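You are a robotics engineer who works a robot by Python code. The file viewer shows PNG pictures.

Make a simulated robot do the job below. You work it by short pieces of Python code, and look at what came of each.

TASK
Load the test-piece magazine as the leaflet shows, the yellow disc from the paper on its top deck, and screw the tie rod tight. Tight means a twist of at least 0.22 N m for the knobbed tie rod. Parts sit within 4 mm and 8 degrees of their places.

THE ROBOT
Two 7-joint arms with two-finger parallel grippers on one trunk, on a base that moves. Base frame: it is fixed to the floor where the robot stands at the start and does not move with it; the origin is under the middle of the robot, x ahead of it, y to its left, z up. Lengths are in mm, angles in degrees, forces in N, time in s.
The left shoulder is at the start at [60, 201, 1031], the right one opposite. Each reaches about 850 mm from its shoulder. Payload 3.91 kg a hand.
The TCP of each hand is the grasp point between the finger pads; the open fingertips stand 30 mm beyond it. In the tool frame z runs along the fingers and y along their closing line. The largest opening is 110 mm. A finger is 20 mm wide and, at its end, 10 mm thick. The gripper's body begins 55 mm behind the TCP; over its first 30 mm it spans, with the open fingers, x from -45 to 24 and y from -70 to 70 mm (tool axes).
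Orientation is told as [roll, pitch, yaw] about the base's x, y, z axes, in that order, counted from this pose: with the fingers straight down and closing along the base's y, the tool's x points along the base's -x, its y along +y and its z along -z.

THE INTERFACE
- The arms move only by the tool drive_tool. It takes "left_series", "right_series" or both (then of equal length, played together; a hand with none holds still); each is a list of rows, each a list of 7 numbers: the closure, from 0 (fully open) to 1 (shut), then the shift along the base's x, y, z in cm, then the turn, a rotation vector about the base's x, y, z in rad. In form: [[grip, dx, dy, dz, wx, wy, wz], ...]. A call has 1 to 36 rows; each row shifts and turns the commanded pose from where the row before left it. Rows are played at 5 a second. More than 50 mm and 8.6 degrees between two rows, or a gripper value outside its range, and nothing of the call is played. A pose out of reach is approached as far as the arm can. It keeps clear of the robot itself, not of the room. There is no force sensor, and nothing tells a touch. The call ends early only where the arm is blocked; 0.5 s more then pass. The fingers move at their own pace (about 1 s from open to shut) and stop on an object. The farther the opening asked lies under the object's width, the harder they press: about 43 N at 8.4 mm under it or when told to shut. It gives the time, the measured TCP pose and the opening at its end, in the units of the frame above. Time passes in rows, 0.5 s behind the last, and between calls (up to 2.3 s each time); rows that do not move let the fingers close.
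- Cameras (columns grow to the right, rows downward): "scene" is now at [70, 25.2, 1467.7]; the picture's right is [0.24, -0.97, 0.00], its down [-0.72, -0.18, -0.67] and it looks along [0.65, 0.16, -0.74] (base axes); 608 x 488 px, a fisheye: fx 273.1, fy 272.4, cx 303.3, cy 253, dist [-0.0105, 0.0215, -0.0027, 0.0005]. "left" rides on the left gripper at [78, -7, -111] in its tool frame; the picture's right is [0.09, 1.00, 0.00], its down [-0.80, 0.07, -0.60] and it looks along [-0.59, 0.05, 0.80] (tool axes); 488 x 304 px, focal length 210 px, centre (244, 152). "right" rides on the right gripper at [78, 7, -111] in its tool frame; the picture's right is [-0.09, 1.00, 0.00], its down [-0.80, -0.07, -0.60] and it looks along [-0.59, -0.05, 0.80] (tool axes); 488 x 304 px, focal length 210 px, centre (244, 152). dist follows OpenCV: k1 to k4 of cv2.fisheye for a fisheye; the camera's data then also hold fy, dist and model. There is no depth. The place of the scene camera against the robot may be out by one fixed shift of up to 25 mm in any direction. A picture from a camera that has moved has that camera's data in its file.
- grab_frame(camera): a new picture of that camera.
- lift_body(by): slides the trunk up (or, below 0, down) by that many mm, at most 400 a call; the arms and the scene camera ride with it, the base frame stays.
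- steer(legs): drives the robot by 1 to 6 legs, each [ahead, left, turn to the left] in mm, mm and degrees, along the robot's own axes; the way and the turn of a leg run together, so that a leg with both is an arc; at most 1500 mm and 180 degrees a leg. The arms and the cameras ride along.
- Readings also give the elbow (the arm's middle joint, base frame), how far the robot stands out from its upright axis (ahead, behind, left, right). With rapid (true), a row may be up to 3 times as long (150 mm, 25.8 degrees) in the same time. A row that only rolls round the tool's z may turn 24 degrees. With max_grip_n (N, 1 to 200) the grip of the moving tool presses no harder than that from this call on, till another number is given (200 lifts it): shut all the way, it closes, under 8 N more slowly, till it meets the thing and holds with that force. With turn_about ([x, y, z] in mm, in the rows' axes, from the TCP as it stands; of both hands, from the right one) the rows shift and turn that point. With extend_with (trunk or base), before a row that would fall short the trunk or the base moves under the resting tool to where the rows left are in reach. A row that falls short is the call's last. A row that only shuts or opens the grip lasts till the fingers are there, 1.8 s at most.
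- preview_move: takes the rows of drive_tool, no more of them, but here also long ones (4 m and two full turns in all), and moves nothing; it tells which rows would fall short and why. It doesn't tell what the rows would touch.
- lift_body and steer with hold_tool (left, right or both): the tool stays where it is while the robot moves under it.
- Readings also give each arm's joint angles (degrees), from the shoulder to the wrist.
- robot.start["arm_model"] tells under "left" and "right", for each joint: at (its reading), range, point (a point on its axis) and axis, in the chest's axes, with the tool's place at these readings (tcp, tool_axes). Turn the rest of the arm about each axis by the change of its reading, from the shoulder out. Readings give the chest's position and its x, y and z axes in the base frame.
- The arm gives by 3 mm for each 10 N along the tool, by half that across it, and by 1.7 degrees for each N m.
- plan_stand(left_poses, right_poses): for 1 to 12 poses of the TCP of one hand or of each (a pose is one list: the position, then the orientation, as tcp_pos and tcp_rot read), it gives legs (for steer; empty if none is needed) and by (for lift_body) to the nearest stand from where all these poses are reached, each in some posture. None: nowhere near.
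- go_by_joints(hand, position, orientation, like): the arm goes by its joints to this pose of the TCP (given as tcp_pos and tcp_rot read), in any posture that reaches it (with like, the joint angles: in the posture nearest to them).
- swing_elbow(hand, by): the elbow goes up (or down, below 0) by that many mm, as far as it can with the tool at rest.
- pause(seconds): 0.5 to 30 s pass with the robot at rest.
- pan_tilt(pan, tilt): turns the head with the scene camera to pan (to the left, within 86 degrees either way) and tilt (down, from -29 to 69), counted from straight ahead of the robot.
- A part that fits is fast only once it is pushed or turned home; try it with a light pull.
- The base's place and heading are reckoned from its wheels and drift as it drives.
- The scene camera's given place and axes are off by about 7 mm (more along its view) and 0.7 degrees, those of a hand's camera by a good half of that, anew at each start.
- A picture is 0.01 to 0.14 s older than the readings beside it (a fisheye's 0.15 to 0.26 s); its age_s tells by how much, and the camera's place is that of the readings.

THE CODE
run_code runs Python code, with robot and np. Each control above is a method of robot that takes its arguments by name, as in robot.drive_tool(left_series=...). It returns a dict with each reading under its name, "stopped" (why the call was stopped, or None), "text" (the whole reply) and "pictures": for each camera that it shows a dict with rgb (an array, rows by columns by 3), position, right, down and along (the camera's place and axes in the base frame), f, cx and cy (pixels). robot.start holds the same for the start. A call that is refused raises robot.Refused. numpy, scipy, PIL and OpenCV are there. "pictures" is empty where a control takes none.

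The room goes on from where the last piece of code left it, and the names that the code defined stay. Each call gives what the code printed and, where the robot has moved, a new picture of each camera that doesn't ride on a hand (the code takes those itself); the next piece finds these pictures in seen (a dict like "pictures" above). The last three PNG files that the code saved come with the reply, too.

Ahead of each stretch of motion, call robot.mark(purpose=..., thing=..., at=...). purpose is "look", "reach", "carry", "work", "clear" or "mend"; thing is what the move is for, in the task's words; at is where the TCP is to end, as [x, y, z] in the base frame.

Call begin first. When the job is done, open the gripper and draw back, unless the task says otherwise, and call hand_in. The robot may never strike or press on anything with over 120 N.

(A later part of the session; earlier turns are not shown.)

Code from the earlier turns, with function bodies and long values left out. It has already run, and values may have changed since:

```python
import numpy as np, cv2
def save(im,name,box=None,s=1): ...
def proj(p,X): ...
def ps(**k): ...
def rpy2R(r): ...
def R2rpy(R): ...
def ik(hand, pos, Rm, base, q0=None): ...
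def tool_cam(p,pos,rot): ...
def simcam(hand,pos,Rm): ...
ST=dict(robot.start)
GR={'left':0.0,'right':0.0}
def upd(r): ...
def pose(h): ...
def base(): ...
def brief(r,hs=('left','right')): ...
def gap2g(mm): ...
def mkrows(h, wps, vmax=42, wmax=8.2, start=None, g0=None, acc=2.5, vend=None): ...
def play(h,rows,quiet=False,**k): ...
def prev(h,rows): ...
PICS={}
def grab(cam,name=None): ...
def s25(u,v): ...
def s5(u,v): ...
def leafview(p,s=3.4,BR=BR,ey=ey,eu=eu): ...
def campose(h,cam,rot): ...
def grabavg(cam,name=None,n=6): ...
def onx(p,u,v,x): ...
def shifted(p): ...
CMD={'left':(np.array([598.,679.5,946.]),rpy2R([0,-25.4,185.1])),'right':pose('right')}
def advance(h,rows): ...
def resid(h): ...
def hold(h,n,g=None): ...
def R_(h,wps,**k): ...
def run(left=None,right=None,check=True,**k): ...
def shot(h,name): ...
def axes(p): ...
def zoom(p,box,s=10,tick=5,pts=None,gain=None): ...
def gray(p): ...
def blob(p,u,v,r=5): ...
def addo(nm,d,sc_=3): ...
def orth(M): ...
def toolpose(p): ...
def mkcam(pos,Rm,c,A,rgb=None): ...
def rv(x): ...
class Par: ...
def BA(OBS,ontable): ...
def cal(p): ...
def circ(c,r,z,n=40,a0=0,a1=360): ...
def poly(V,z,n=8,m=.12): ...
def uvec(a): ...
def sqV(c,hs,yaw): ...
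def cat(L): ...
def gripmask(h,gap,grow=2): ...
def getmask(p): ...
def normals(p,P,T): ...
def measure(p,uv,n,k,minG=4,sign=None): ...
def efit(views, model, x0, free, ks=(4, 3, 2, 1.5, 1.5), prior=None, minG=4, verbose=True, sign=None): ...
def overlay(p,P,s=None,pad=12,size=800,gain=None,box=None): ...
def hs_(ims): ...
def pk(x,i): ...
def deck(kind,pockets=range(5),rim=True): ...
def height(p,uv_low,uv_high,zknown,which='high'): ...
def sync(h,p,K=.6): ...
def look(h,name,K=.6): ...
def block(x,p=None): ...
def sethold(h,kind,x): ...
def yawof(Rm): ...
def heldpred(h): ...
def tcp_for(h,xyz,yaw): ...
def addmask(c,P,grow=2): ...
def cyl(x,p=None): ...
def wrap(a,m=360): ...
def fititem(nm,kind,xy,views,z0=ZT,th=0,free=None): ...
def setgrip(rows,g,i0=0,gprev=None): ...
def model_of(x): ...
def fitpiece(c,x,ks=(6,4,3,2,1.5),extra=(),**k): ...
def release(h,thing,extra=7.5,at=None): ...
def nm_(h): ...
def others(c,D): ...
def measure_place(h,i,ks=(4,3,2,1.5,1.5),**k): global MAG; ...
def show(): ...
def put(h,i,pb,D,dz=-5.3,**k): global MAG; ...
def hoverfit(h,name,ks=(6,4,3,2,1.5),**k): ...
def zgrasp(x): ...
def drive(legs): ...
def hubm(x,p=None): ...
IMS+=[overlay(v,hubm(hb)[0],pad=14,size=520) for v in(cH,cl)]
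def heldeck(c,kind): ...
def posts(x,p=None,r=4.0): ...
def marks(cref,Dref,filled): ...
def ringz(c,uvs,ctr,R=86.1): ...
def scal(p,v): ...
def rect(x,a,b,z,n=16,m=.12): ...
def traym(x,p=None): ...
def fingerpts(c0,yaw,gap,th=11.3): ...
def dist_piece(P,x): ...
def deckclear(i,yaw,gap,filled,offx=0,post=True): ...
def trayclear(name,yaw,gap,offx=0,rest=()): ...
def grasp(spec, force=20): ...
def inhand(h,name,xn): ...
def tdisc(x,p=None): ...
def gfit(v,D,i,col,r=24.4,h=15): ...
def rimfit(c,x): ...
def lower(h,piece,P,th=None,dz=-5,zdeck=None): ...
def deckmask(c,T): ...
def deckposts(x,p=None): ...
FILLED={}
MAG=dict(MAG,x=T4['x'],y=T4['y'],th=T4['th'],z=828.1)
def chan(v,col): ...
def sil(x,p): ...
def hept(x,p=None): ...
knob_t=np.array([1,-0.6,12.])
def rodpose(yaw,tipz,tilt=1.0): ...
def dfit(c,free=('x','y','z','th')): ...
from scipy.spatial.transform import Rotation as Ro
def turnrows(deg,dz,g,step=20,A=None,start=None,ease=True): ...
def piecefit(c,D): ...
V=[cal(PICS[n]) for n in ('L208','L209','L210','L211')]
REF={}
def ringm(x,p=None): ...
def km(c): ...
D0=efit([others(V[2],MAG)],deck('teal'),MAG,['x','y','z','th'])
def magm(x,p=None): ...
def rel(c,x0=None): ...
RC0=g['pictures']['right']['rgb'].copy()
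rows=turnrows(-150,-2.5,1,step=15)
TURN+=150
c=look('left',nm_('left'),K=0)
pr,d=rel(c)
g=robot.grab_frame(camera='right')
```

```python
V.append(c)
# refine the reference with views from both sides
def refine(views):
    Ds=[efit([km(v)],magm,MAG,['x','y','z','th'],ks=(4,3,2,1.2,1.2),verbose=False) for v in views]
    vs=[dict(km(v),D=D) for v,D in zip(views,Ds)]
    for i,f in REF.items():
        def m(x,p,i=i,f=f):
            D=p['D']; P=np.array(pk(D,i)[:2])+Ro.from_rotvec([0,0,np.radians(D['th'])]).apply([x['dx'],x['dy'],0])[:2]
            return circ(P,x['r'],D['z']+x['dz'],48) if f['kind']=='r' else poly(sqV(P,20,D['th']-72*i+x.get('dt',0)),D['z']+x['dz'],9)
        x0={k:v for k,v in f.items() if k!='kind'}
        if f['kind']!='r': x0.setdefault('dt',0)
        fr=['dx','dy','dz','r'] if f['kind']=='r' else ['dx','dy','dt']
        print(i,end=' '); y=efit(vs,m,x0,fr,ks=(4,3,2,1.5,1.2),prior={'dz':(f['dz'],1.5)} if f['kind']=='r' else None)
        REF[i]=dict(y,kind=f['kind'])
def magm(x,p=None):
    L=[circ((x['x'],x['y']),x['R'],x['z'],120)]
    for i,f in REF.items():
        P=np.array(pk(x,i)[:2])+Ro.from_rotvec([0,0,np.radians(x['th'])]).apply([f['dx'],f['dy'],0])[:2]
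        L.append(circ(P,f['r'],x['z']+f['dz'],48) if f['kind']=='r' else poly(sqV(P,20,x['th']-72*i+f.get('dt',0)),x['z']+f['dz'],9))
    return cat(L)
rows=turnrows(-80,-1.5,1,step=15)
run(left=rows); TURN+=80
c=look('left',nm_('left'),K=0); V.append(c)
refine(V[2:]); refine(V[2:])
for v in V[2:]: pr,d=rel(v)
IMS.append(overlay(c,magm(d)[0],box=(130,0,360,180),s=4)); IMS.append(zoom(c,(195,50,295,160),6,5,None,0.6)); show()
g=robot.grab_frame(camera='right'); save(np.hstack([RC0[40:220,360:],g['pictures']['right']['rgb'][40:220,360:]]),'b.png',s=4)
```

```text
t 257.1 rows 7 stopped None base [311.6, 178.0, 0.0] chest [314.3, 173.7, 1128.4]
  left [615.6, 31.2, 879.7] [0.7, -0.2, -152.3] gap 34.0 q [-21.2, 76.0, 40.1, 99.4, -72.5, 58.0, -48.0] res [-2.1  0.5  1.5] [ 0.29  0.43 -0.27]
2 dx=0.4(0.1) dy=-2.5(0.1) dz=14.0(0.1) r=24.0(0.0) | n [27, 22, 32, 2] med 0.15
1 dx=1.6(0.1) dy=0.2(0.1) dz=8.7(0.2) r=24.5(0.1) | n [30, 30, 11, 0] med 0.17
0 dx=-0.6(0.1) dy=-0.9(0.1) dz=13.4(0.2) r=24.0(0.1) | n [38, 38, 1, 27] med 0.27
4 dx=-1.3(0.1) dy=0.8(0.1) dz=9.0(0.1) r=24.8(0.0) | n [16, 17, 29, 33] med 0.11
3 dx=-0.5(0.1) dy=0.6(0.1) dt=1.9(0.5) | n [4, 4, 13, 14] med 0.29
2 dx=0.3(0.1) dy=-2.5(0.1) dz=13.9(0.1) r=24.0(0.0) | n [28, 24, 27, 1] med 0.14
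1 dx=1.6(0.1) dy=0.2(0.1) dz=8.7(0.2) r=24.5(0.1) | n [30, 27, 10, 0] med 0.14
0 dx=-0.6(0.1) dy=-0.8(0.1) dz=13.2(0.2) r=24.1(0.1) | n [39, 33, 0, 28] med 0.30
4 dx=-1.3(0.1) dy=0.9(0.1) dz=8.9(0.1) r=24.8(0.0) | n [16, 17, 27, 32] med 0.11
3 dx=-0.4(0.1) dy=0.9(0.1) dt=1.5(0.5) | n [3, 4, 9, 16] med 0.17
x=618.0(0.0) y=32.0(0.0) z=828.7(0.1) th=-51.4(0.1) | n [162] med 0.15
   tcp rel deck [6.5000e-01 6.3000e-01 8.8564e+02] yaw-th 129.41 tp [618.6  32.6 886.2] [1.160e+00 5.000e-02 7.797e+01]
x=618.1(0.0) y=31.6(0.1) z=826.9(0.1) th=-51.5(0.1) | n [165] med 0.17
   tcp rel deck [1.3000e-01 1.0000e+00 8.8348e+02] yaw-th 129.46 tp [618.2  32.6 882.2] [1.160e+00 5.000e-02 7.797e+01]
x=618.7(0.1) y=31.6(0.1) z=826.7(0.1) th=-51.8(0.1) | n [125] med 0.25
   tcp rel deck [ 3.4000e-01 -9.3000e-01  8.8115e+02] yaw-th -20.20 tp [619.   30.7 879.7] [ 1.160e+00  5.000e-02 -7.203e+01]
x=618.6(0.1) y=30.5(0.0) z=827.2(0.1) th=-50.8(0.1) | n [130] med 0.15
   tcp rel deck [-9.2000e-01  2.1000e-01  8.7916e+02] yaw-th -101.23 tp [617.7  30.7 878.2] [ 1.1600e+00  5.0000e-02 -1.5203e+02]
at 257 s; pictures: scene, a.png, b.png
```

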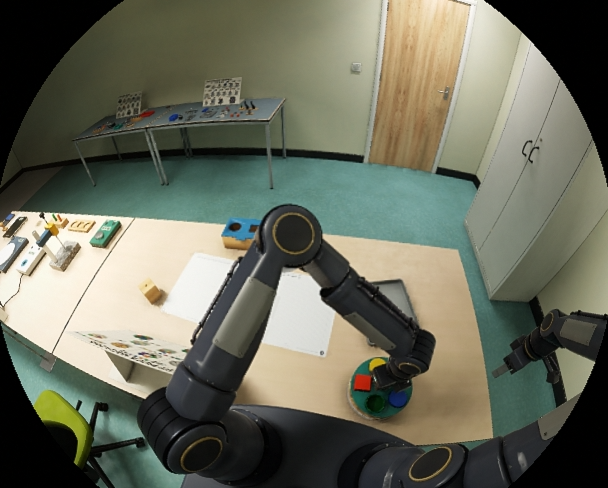

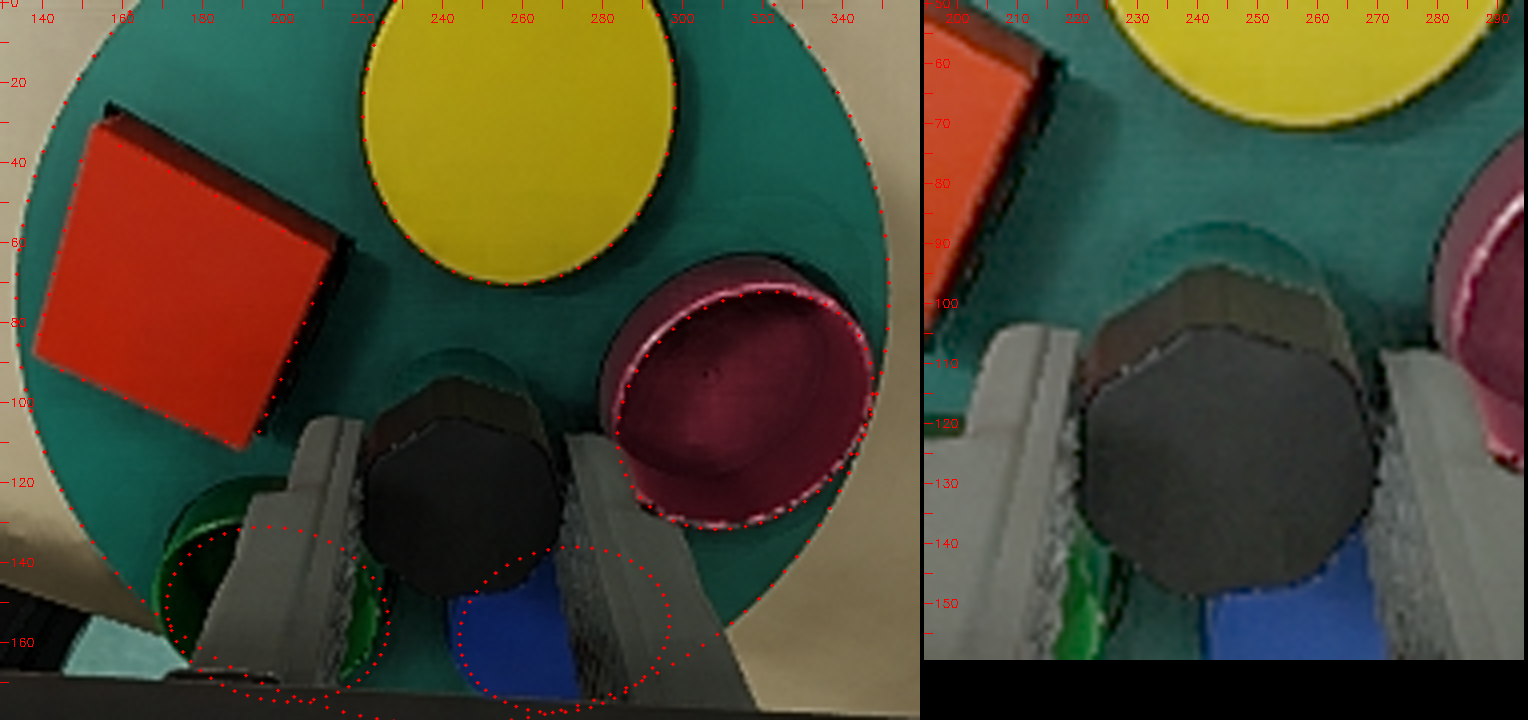

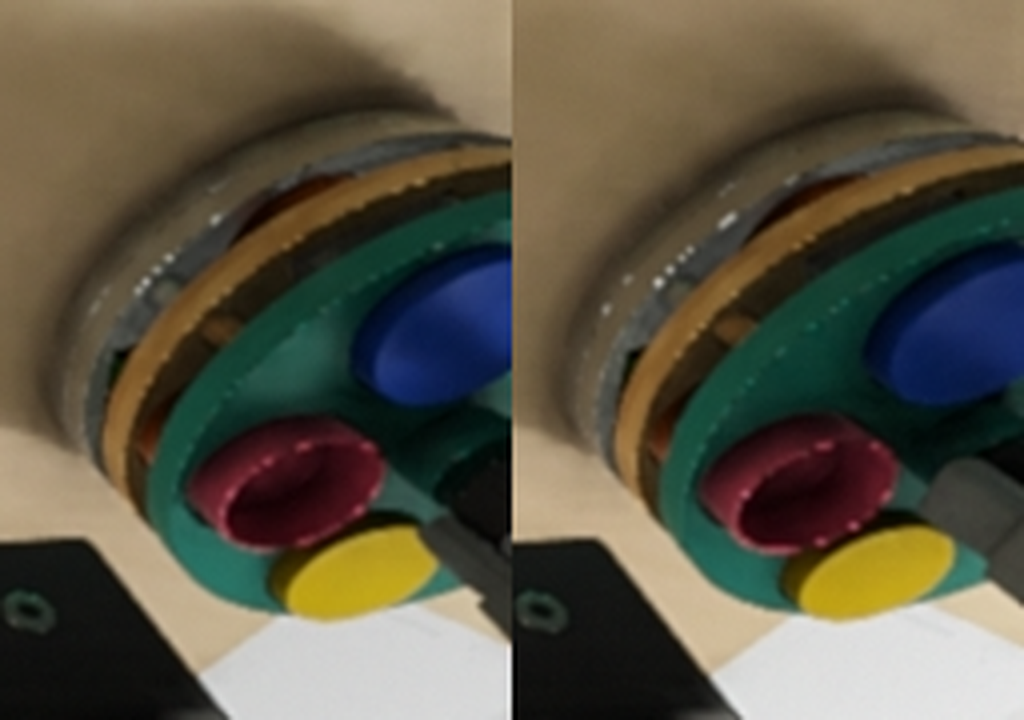

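```python
def step(deg,dz,stp=15,pic=True):
    global TURN,c,d,pr
    rows=turnrows(-deg,dz,1,step=stp)
    run(left=rows); TURN+=deg
    c=look('left',nm_('left'),K=0); V.append(c)
    pr,d=rel(c,dict(MAG,th=d['th'])); print('TURN',TURN)
    IMS.append(overlay(c,magm(d)[0],box=(130,0,360,180),s=4)); IMS.append(zoom(c,(195,50,295,160),6,5,None,0.6)); show()
    g=robot.grab_frame(camera='right'); RCS.append(g['pictures']['right']['rgb']); save(np.hstack([RC0[40:220,360:],RCS[-1][40:220,360:]]),'b.png',s=4)
RCS=[]
step(50,-1.5)
```

```text
t 258.4 rows 5 stopped None base [311.6, 178.1, 0.0] chest [314.2, 173.9, 1128.8]
  left [617.2, 33.0, 879.3] [1.0, -0.1, 157.7] gap 34.0 q [-17.6, 79.0, 44.9, 99.0, -76.0, 62.5, -97.4] res [-0.1  1.4  2.6] [ 0.21  0.07 -0.27]
x=617.7(0.1) y=30.6(0.1) z=825.6(0.1) th=-51.0(0.1) | n [131] med 0.28
   tcp rel deck [-4.2000e-01  9.4000e-01  8.7919e+02] yaw-th -151.02 tp [617.3  31.6 876.7] [1.1600e+00 5.0000e-02 1.5797e+02]
TURN 280
at 258 s; pictures: scene, a.png, b.png
```

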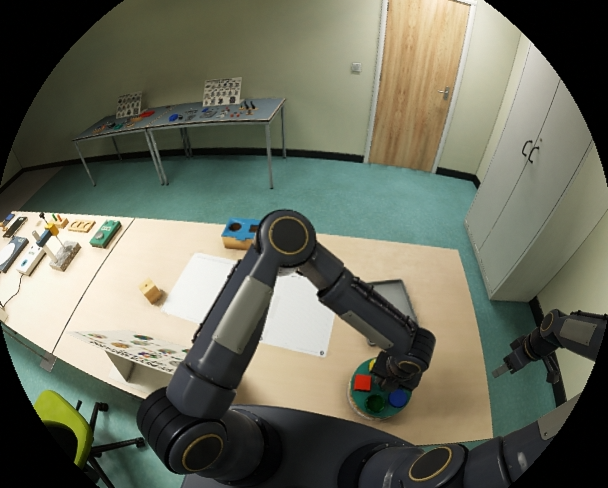

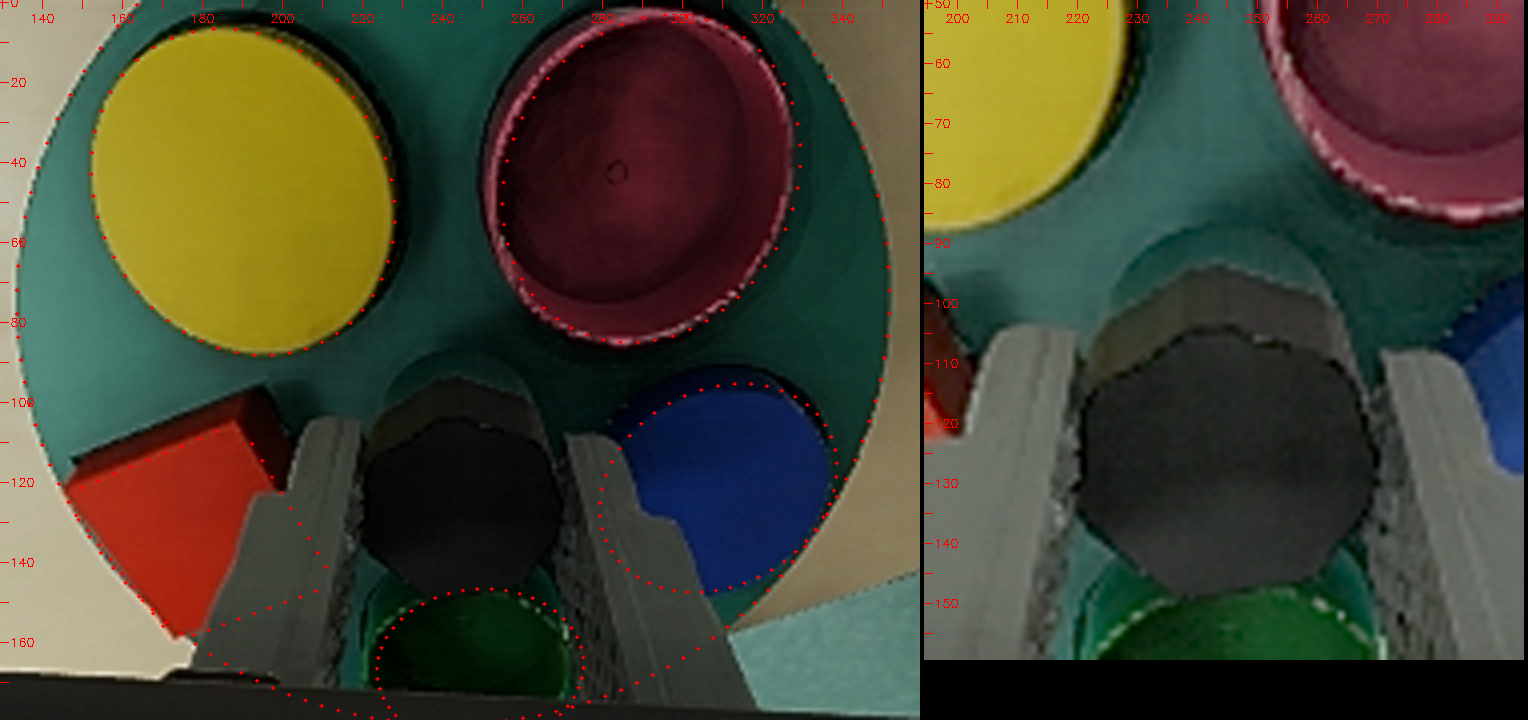

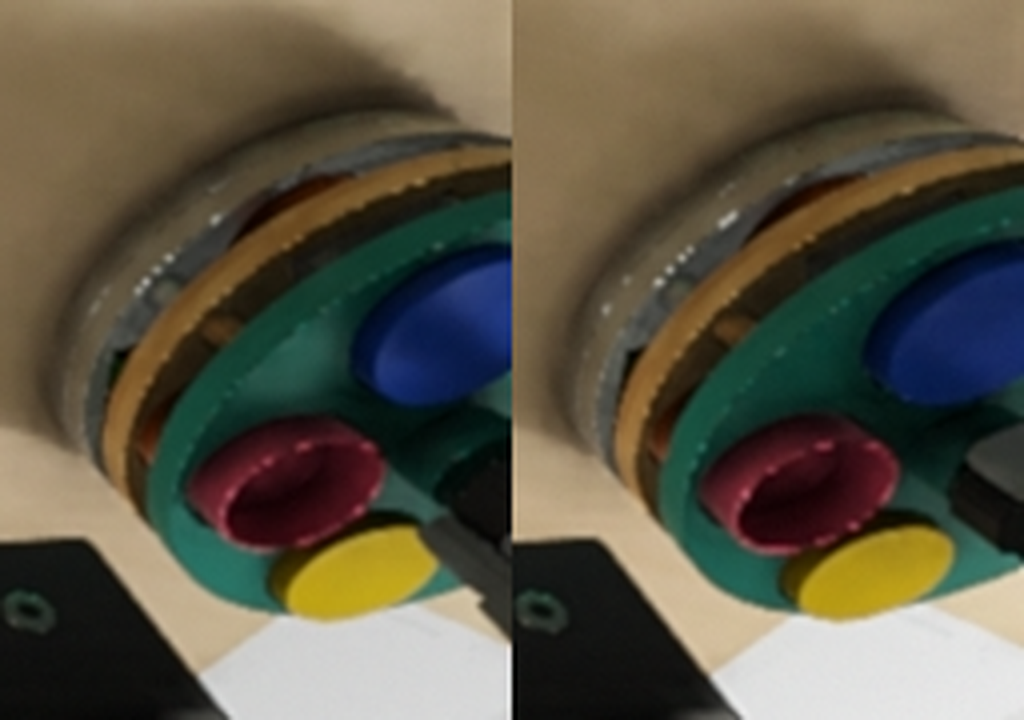

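```python
step(60,-0.3)
```

```text
t 259.7 rows 5 stopped None base [311.6, 178.0, 0.0] chest [314.2, 175.4, 1126.6]
  left [617.9, 33.3, 879.5] [0.7, -0.2, 97.8] gap 34.0 q [-15.2, 81.5, 49.0, 98.4, -78.5, 67.3, -157.1] res [0.  0.8 3.1] [ 0.31 -0.42 -0.17]
x=617.3(0.1) y=32.8(0.1) z=826.6(0.2) th=-51.7(0.1) | n [111] med 0.27
   tcp rel deck [ 5.4000e-01 -2.9000e-01  8.7797e+02] yaw-th 149.67 tp [617.9  32.5 876.4] [1.160e+00 5.000e-02 9.797e+01]
TURN 340
at 260 s; pictures: scene, a.png, b.png
```

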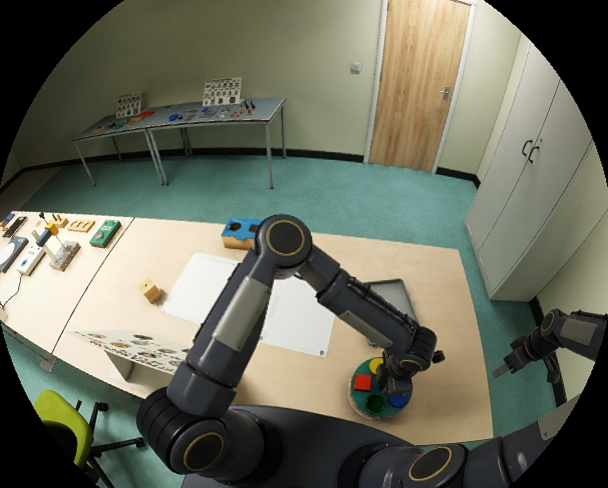

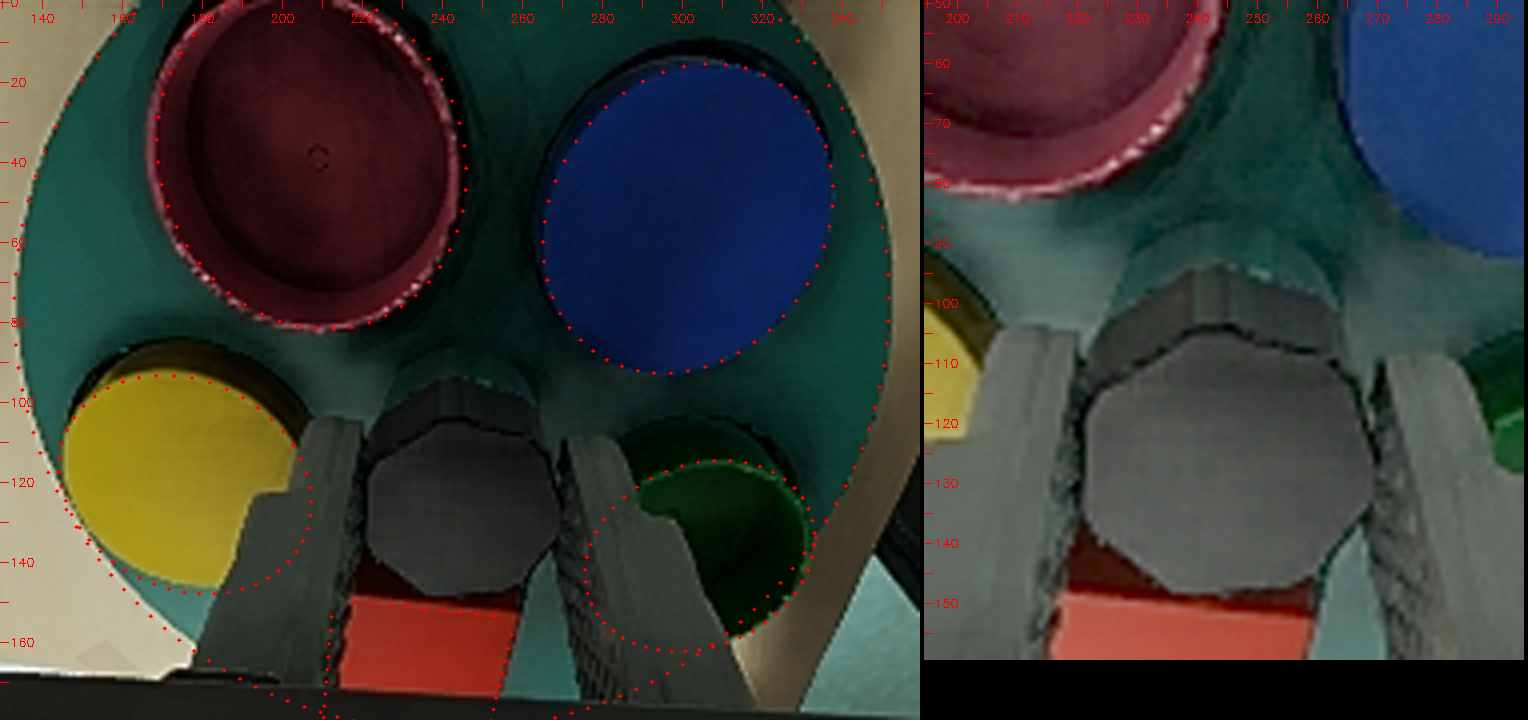

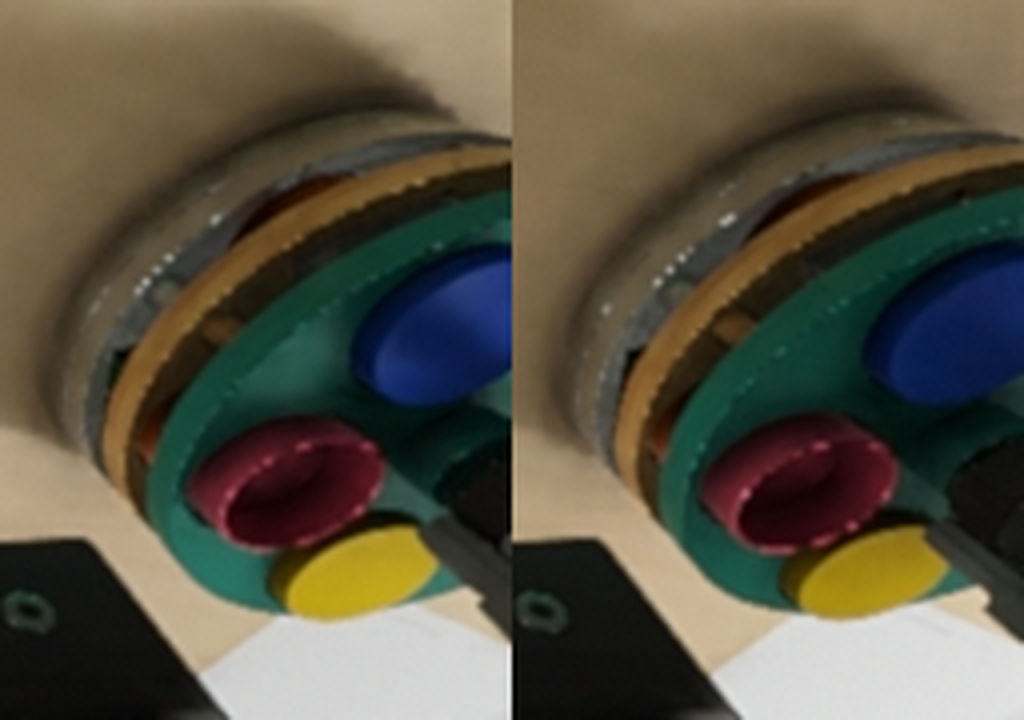

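```python
def rewind(deg,dz,level=False):
    g=gap2g(48)
    pos,Rm=CMD['left']
    rows=[[g,0,0,0,0,0,0]]
    tr=turnrows(deg,dz,g,step=22)
    if level:
        # spread the small levelling turn over the stroke
        A=pos+Rm@knob_t; n=len(tr); w=np.array([r[6] for r in tr]); f=np.cumsum(w)/w.sum()
        r0=R2rpy(Rm); q,Q=pos,Rm; tr=[]
        for s in f:
            Q2=rpy2R([r0[0]*(1-s),r0[1]*(1-s),r0[2]+deg*s]); q2=A+[0,0,dz*s]-Q2@knob_t
            tr.append([g,*((q2-q)/10).tolist(),*Ro.from_matrix(Q2@Q.T).as_rotvec().tolist()]); q,Q=q2,Q2
    return rows+tr
rows=rewind(360/7*6,2.5,level=True)
print(len(rows)); print(np.round(rows,3)[:4])
robot.mark(purpose='work',thing='tie rod',at=[618,32,878])
run(left=rows)
c=look('left',nm_('left'),K=0); V.append(c)
pr,d=rel(c,dict(MAG,th=d['th']))
def kfit(c,z=None,free=('x','y','z','th')):
    pos,Rm=c['tp']; k=pos+Rm@knob_t
    cc=dict(c); cc['mask']=np.zeros((304,488),np.uint8)
    x0=dict(x=k[0],y=k[1],z=k[2] if z is None else z,R=18.4,th=yawof(Rm)+90)
    f=efit([cc],hept,x0,list(free),ks=(3,2,1.5,1.2),minG=3)
    loc=Rm.T@(np.array([f['x'],f['y'],f['z']])-pos)
    print('   knob in tool',loc.round(2),'dth %.1f'%((f['th']-yawof(Rm)-90+25.7)%51.43-25.7))
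    return f
for v in V[2:]: f=kfit(v)
IMS.append(overlay(c,magm(d)[0],box=(130,0,360,180),s=4)); IMS.append(zoom(c,(195,50,295,160),6,5,proj(c,hept(f)[0]),0.6)); show()
```

```text
17
[[ 0.564  0.     0.     0.     0.     0.     0.   ]
 [ 0.564 -0.017 -0.011  0.008  0.    -0.001  0.18 ]
 [ 0.564 -0.027 -0.03   0.017  0.001 -0.001  0.359]
 [ 0.564 -0.014 -0.038  0.017  0.001 -0.001  0.359]]
t 263.8 rows 17 stopped None base [311.6, 178.0, 0.0] chest [314.5, 174.5, 1127.6]
  left [617.1, 32.8, 880.7] [0.2, -0.1, 46.8] gap 48.1 q [-43.0, 65.8, 11.0, 98.5, -38.6, 38.9, 130.8] res [-1.5  0.1  1.8] [0.21 0.08 0.26]
x=618.1(0.1) y=32.3(0.1) z=826.9(0.1) th=-52.3(0.1) | n [117] med 0.24
   tcp rel deck [5.200e-01 3.600e-01 8.801e+02] yaw-th 98.88 tp [618.6  32.7 878.9] [ 0.    0.   46.54]
x=618.3(0.1) y=34.0(0.3) z=869.9(0.6) th=167.5(1.3) | n [29] med 0.13
   knob in tool [-1.28  0.32 16.35] dth -0.5
x=617.8(0.1) y=33.9(0.3) z=865.9(0.5) th=167.5(1.2) | n [28] med 0.12
   knob in tool [-1.22  0.34 16.32] dth -0.5
x=617.7(0.2) y=34.0(0.4) z=871.5(0.7) th=17.8(1.5) | n [23] med 0.16
   knob in tool [ 3.61 -0.41  8.22] dth -0.2
x=619.0(0.4) y=31.4(0.2) z=866.9(0.7) th=-61.9(1.6) | n [23] med 0.23
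   knob in tool [ 1.46 -0.23 11.37] dth 0.1
x=619.2(0.3) y=30.9(0.1) z=865.7(0.6) th=245.3(1.1) | n [29] med 0.23
   knob in tool [ 2.05 -0.29 11.02] dth -2.7
x=617.1(0.1) y=34.2(0.3) z=859.5(0.6) th=186.9(1.3) | n [30] med 0.15
   knob in tool [-1.8   0.24 16.95] dth -1.0
x=618.6(0.3) y=32.2(0.3) z=862.8(0.6) th=136.2(1.4) | n [27] med 0.16
   knob in tool [ 0.33 -0.3  16.13] dth -0.3
at 264 s; pictures: scene, a.png
```

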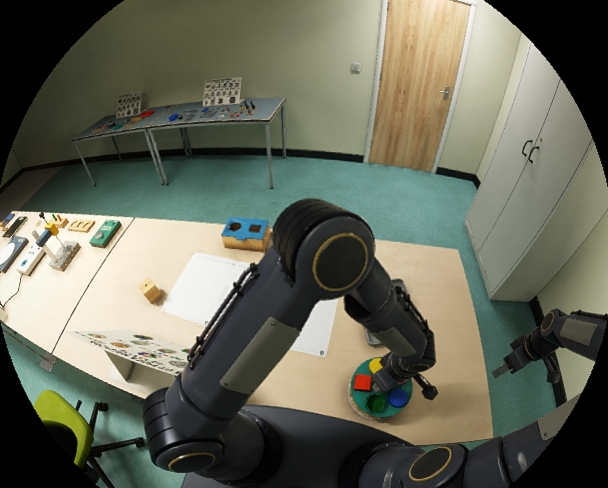

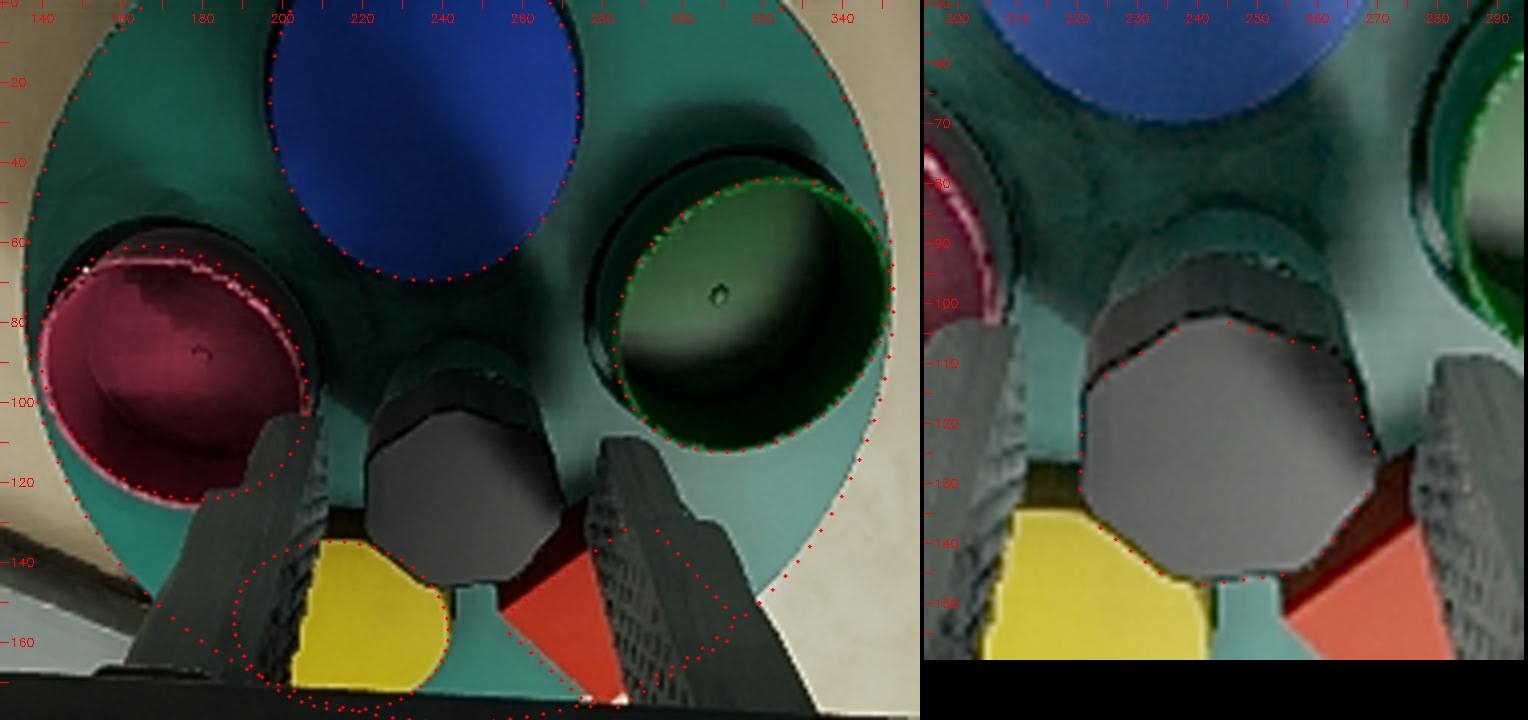

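```python
import io,contextlib
def kang(c):
    pos,Rm=c['tp']; k=pos+Rm@KT
    cc=dict(c); cc['mask']=np.zeros((304,488),np.uint8); best=None
    for a in (-20,-10,0,10,20):
        x0=dict(x=k[0],y=k[1],z=k[2],R=18.4,th=yawof(Rm)+90+a)
        f=efit([cc],hept,x0,['x','y','R','th'],ks=(3,2,1.5,1.2),minG=3,verbose=False,prior={'R':(18.4,.4)})
        M=hept(f); uv,n=normals(cc,M[0],M[1]); q,ok=measure(cc,uv,n,1.2,3,None)
        e=np.abs(((uv-q)*n).sum(1)); sc=((e<.45)&ok).sum()
        if best is None or sc>best[0]: best=(sc,f)
    f=best[1]
    return (f['th']-yawof(Rm)-90+25.7)%51.43-25.7,f,best[0]
KT=np.array([0.5,-0.4,15.5])
def chk():
    global c,d,pr
    c=look('left',nm_('left'),K=0); V.append(c)
    with contextlib.redirect_stdout(io.StringIO()): pr,d=rel(c,dict(MAG,th=d['th']))
    ka,f,sc=kang(c); e=resid('left')
    g=robot.grab_frame(camera='right'); RCS.append(g['pictures']['right']['rgb'])
    print('  TURN',round(TURN),'rel',pr.round(1),'cmd z %.1f'%CMD['left'][0][2],'deck th %.1f'%d['th'],'knob slip %.1f (%d)'%(ka,sc),'gap',ST['left_finger_gap'],'yaw res %.2f'%e[1][2])
    return ka,f,e[1][2]
def pics(f):
    IMS.append(overlay(c,magm(d)[0],box=(130,0,360,180),s=4)); IMS.append(zoom(c,(195,50,295,160),6,5,proj(c,hept(f)[0]),0.6)); show()
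    save(np.hstack([RC0[40:220,360:],RCS[-1][40:220,360:]]),'b.png',s=4)
knob_t=np.array([0.6,-0.5,13.])
first=True
for i in range(5):
    rows=([[1,0,0,0,0,0,0]] if first else [])+turnrows(-60,-2.3 if first else -0.25,1,step=15)
    run(left=rows,max_grip_n=20); TURN+=60
    ka,f,yr=chk()
    if first: gap0=ST['left_finger_gap']
    first=False
    if abs(d['th']+51.5)>2.5 or abs(ka)>5 or yr>0.35 or abs(ST['left_finger_gap']-gap0)>.35 or ST['left_joint angles'][6]<-110: break
pics(f)
```

```text
t 266.7 rows 6 stopped None base [311.6, 178.0, 0.0] chest [314.7, 174.2, 1128.0]
  left [619.1, 31.2, 880.5] [-0.1, -0.1, -13.4] gap 33.9 q [-34.5, 68.2, 22.0, 98.6, -52.9, 44.7, 80.4] res [-0.2 -1.   3.9] [-0.12 -0.07  0.06]
  TURN 400 rel [  1.7  -1.1 881.7] cmd z 876.6 deck th -52.0 knob slip -2.0 (23) gap 33.9 yaw res 0.06
t 268.1 rows 5 stopped None base [311.6, 178.0, 0.0] chest [314.3, 174.4, 1127.7]
  left [618.9, 28.4, 880.2] [-0.2, -0.3, -73.4] gap 33.9 q [-27.3, 71.8, 31.9, 98.4, -63.2, 51.7, 26.2] res [-0.3 -3.   3.8] [-0.34  0.11  0.06]
  TURN 460 rel [ 8.00e-01 -2.20e+00  8.81e+02] cmd z 876.4 deck th -52.3 knob slip -2.6 (24) gap 33.9 yaw res 0.06
t 269.4 rows 5 stopped None base [311.6, 178.0, 0.0] chest [315.0, 174.3, 1127.0]
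  left [617.5, 30.0, 879.8] [0.0, -0.4, -133.5] gap 33.9 q [-21.9, 75.3, 39.6, 98.7, -70.3, 58.1, -30.5] res [-1.  -1.1  3.7] [-0.29  0.28 -0.04]
  TURN 520 rel [ -1.1  -1.6 880.6] cmd z 876.1 deck th -51.6 knob slip -1.5 (27) gap 33.9 yaw res -0.04
t 270.7 rows 5 stopped None base [311.6, 178.1, 0.0] chest [314.1, 174.5, 1127.7]
  left [616.5, 30.9, 880.3] [0.0, -0.4, 166.4] gap 34.0 q [-18.6, 78.5, 44.4, 98.6, -74.7, 62.9, -89.0] res [-1.4 -0.6  4.4] [ 0.09  0.39 -0.14]
  TURN 580 rel [-1.600e+00  3.000e-01  8.803e+02] cmd z 875.9 deck th -51.1 knob slip -1.6 (25) gap 34.0 yaw res -0.14
t 272.1 rows 5 stopped None base [311.6, 178.0, 0.0] chest [315.2, 175.5, 1125.2]
  left [618.0, 33.2, 880.0] [0.0, -0.2, 106.4] gap 34.0 q [-16.0, 80.7, 48.3, 98.8, -78.3, 67.0, -147.9] res [0.1 0.9 4.4] [ 0.19  0.06 -0.14]
  TURN 640 rel [-4.000e-01  6.000e-01  8.794e+02] cmd z 875.6 deck th -51.9 knob slip 0.4 (22) gap 34.0 yaw res -0.14
at 272 s; pictures: scene, a.png, b.png
```

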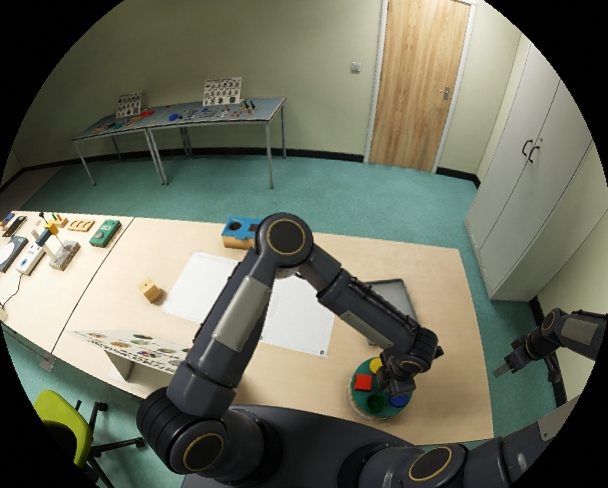

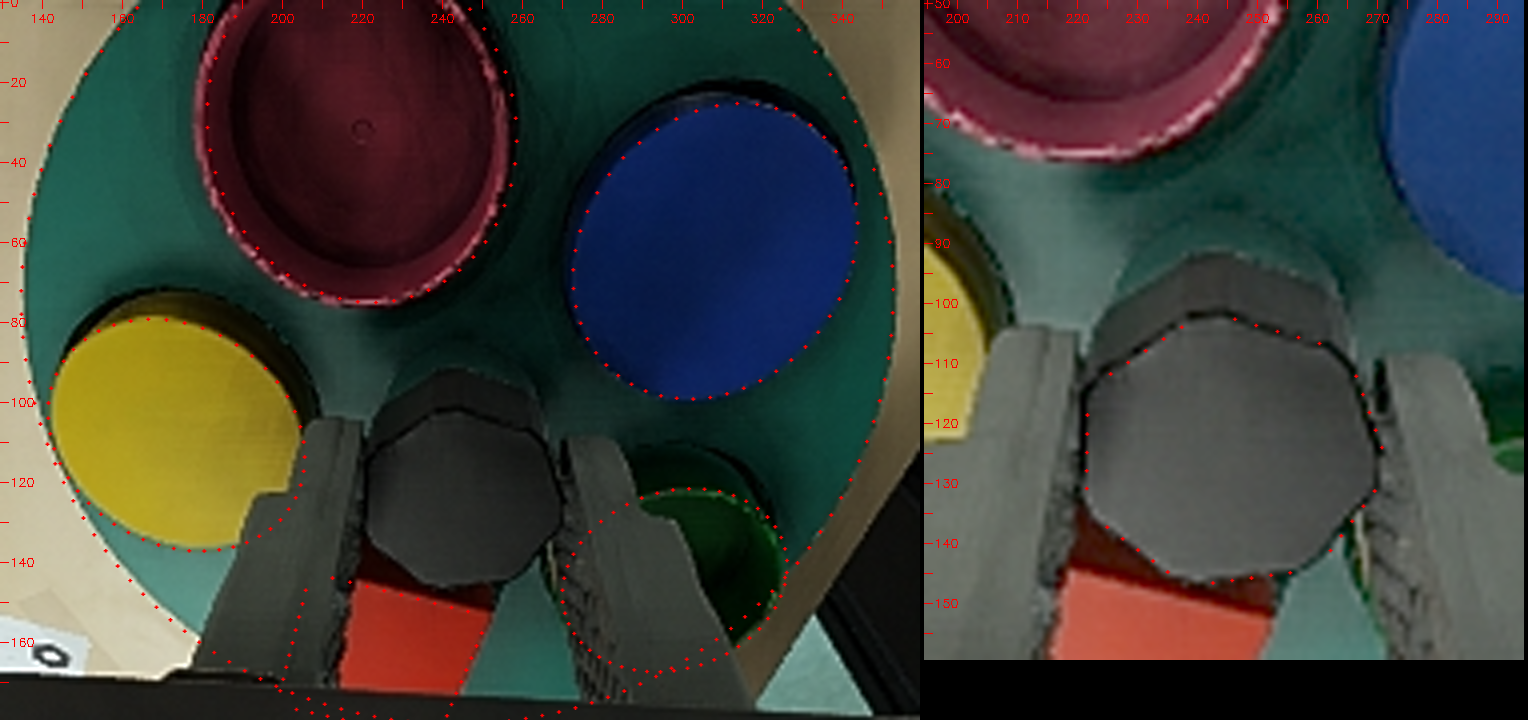

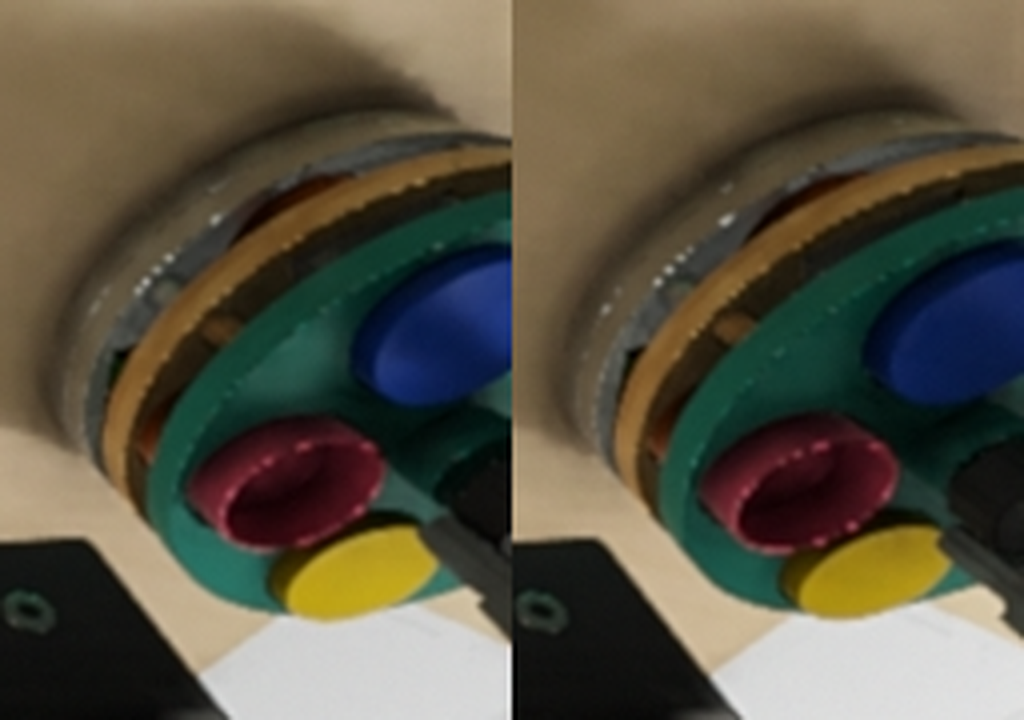

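```python
W=V[2:]
names=['0 hover','0 push',150,230,280,340,'open',400,460,520,580,640]
print(len(W))
REF0={k:dict(v) for k,v in REF.items()}
for _ in range(2):
    with contextlib.redirect_stdout(io.StringIO()): refine(W[2:])
print({k:{a:round(float(b),1) for a,b in v.items() if a!='kind'} for k,v in REF.items()})
def rimm(x,p=None): return circ((x['x'],x['y']),x['R'],x['z'],180)
for n,v in zip(names,W):
    pos,Rm=v['tp']
    d1=efit([km(v)],magm,MAG,['x','y','z','th'],ks=(4,3,2,1.2,1.2),verbose=False)
    d2=efit([others(v,d1)],rimm,d1,['x','y','z'],ks=(2,1.2,1.2),verbose=False)
    print(n,'yaw %.0f'%yawof(Rm),'z all %.2f  rim %.2f'%(pos[2]-d1['z']+828.1,pos[2]-d2['z']+828.1),'th %.1f'%d1['th'],'xy in tool',(Rm.T@(np.array([d1['x'],d1['y'],pos[2]])-pos))[:2].round(2))
IMS.extend([zoom(W[i],(215,75,280,155),8,5,None,0.6) for i in (5,11,6)]); show()
```

```text
12
{2: {'dx': -0.1, 'dy': -1.3, 'dz': 14.1, 'r': 23.3}, 1: {'dx': 0.5, 'dy': 1.1, 'dz': 9.4, 'r': 24.4}, 0: {'dx': -0.8, 'dy': 0.0, 'dz': 13.8, 'r': 23.9}, 4: {'dx': -1.3, 'dy': 1.0, 'dz': 8.6, 'r': 24.7}, 3: {'dx': -0.7, 'dy': 0.6, 'dz': 14.0, 'hs': 20.0, 'dt': 1.6}}
0 hover yaw 78 z all 886.26  rim 885.67 th -51.0 xy in tool [1.8  0.49]
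0 push yaw 78 z all 883.45  rim 883.42 th -50.7 xy in tool [ 2.06 -0.17]
150 yaw -72 z all 880.78  rim 880.78 th -51.5 xy in tool [ 0.83 -0.01]
230 yaw -152 z all 879.02  rim 879.07 th -50.9 xy in tool [0.59 0.6 ]
280 yaw 158 z all 878.94  rim 878.69 th -51.0 xy in tool [0.6  0.74]
340 yaw 98 z all 878.32  rim 878.62 th -51.1 xy in tool [0.69 1.07]
open yaw 47 z all 880.68  rim 880.69 th -51.5 xy in tool [ 1.66 -0.1 ]
400 yaw -13 z all 880.70  rim 880.61 th -51.6 xy in tool [2.19 0.03]
460 yaw -73 z all 880.64  rim 880.44 th -52.1 xy in tool [ 2.21 -0.11]
520 yaw -133 z all 880.25  rim 880.11 th -51.7 xy in tool [ 1.85 -0.44]
580 yaw 167 z all 880.00  rim 880.02 th -51.2 xy in tool [ 1.46 -0.05]
640 yaw 107 z all 879.63  rim 879.73 th -51.2 xy in tool [1.48 0.24]
at 272 s; pictures: a.png
```

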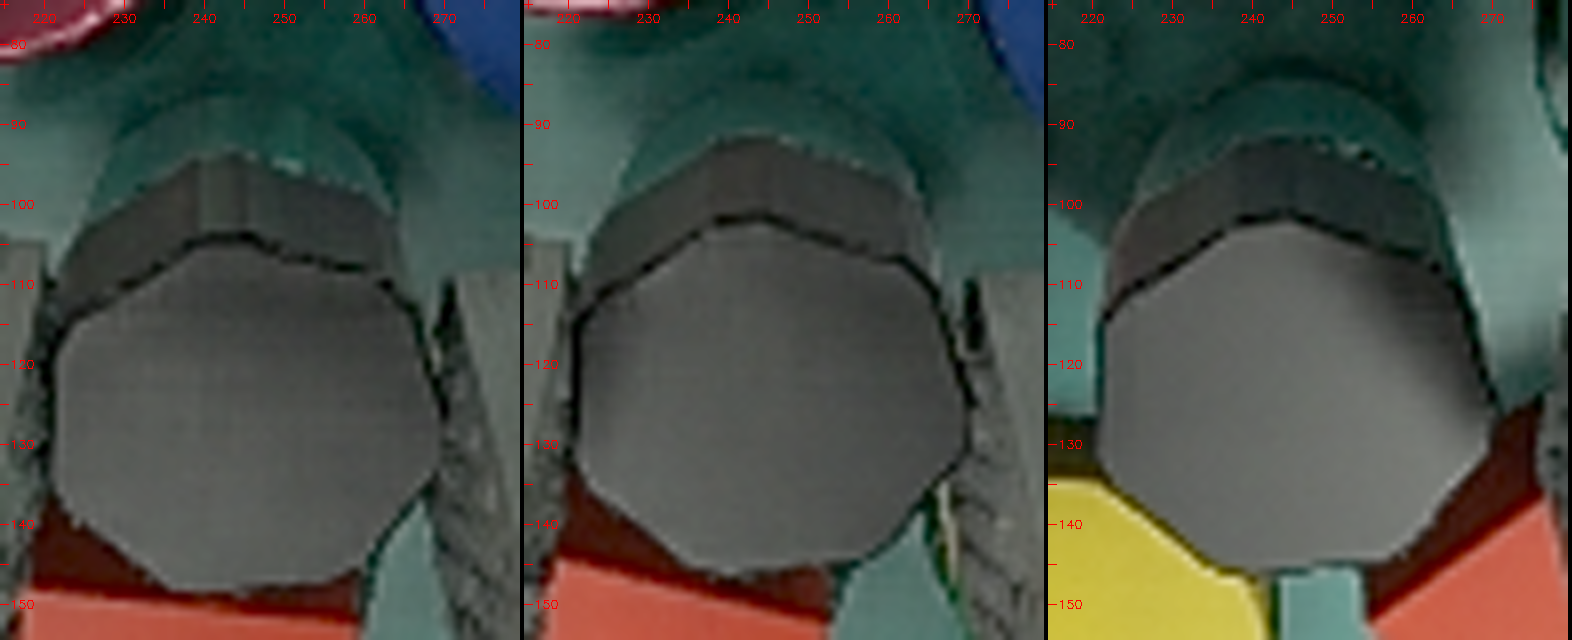

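```python
def stroke(dzback=0.,steps=5,deg=60,push=-2.0):
    global TURN,f,gap0
    rows=rewind(360/7*6,dzback)
    for r in rows[1:]: r[2]+=ADJ[1]/10/(len(rows)-1); r[1]+=ADJ[0]/10/(len(rows)-1)
    for i in range(steps):
        if i==0: rows=rows+[[rows[-1][0],0,0,0,0,0,0],[1,0,0,0,0,0,0]]+turnrows(-deg,push,1,step=15,start=endpose(rows))
        else: rows=turnrows(-deg,-0.2*deg/60,1,step=15)
        run(left=rows,max_grip_n=20); TURN+=deg
        ka,f,yr=chk()
        if i==0: gap0=ST['left_finger_gap']
        if abs(d['th']+51.5)>2.5 or abs(ka)>5 or yr>0.3 or abs(ST['left_finger_gap']-34)>.35 or ST['left_joint angles'][6]<-110: break
    pics(f)
def endpose(rows):
    p_,Rm=CMD['left']
    for r in rows: p_=p_+10*np.array(r[1:4]); Rm=Ro.from_rotvec(r[4:7]).as_matrix()@Rm
    return p_,Rm
ADJ=[-0.2,-0.5]; knob_t=np.array([0.9,-0.4,13.])
KT=np.array([1.0,-0.4,13.5])
stroke(dzback=0.5,steps=5,deg=60)
```

```text
t 278.7 rows 24 stopped None base [311.6, 178.1, 0.0] chest [313.9, 175.4, 1127.2]
  left [619.6, 31.3, 875.7] [0.2, -0.1, -5.1] gap 34.4 q [-34.6, 68.7, 22.0, 98.3, -53.3, 44.8, 89.0] res [ 0.3 -0.1  1.6] [ 0.19 -0.12 -0.21]
  TURN 700 rel [ 1.700e+00 -1.000e-01  8.767e+02] cmd z 874.1 deck th -51.2 knob slip -2.1 (21) gap 34.4 yaw res -0.21
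at 279 s; pictures: scene, a.png, b.png
```

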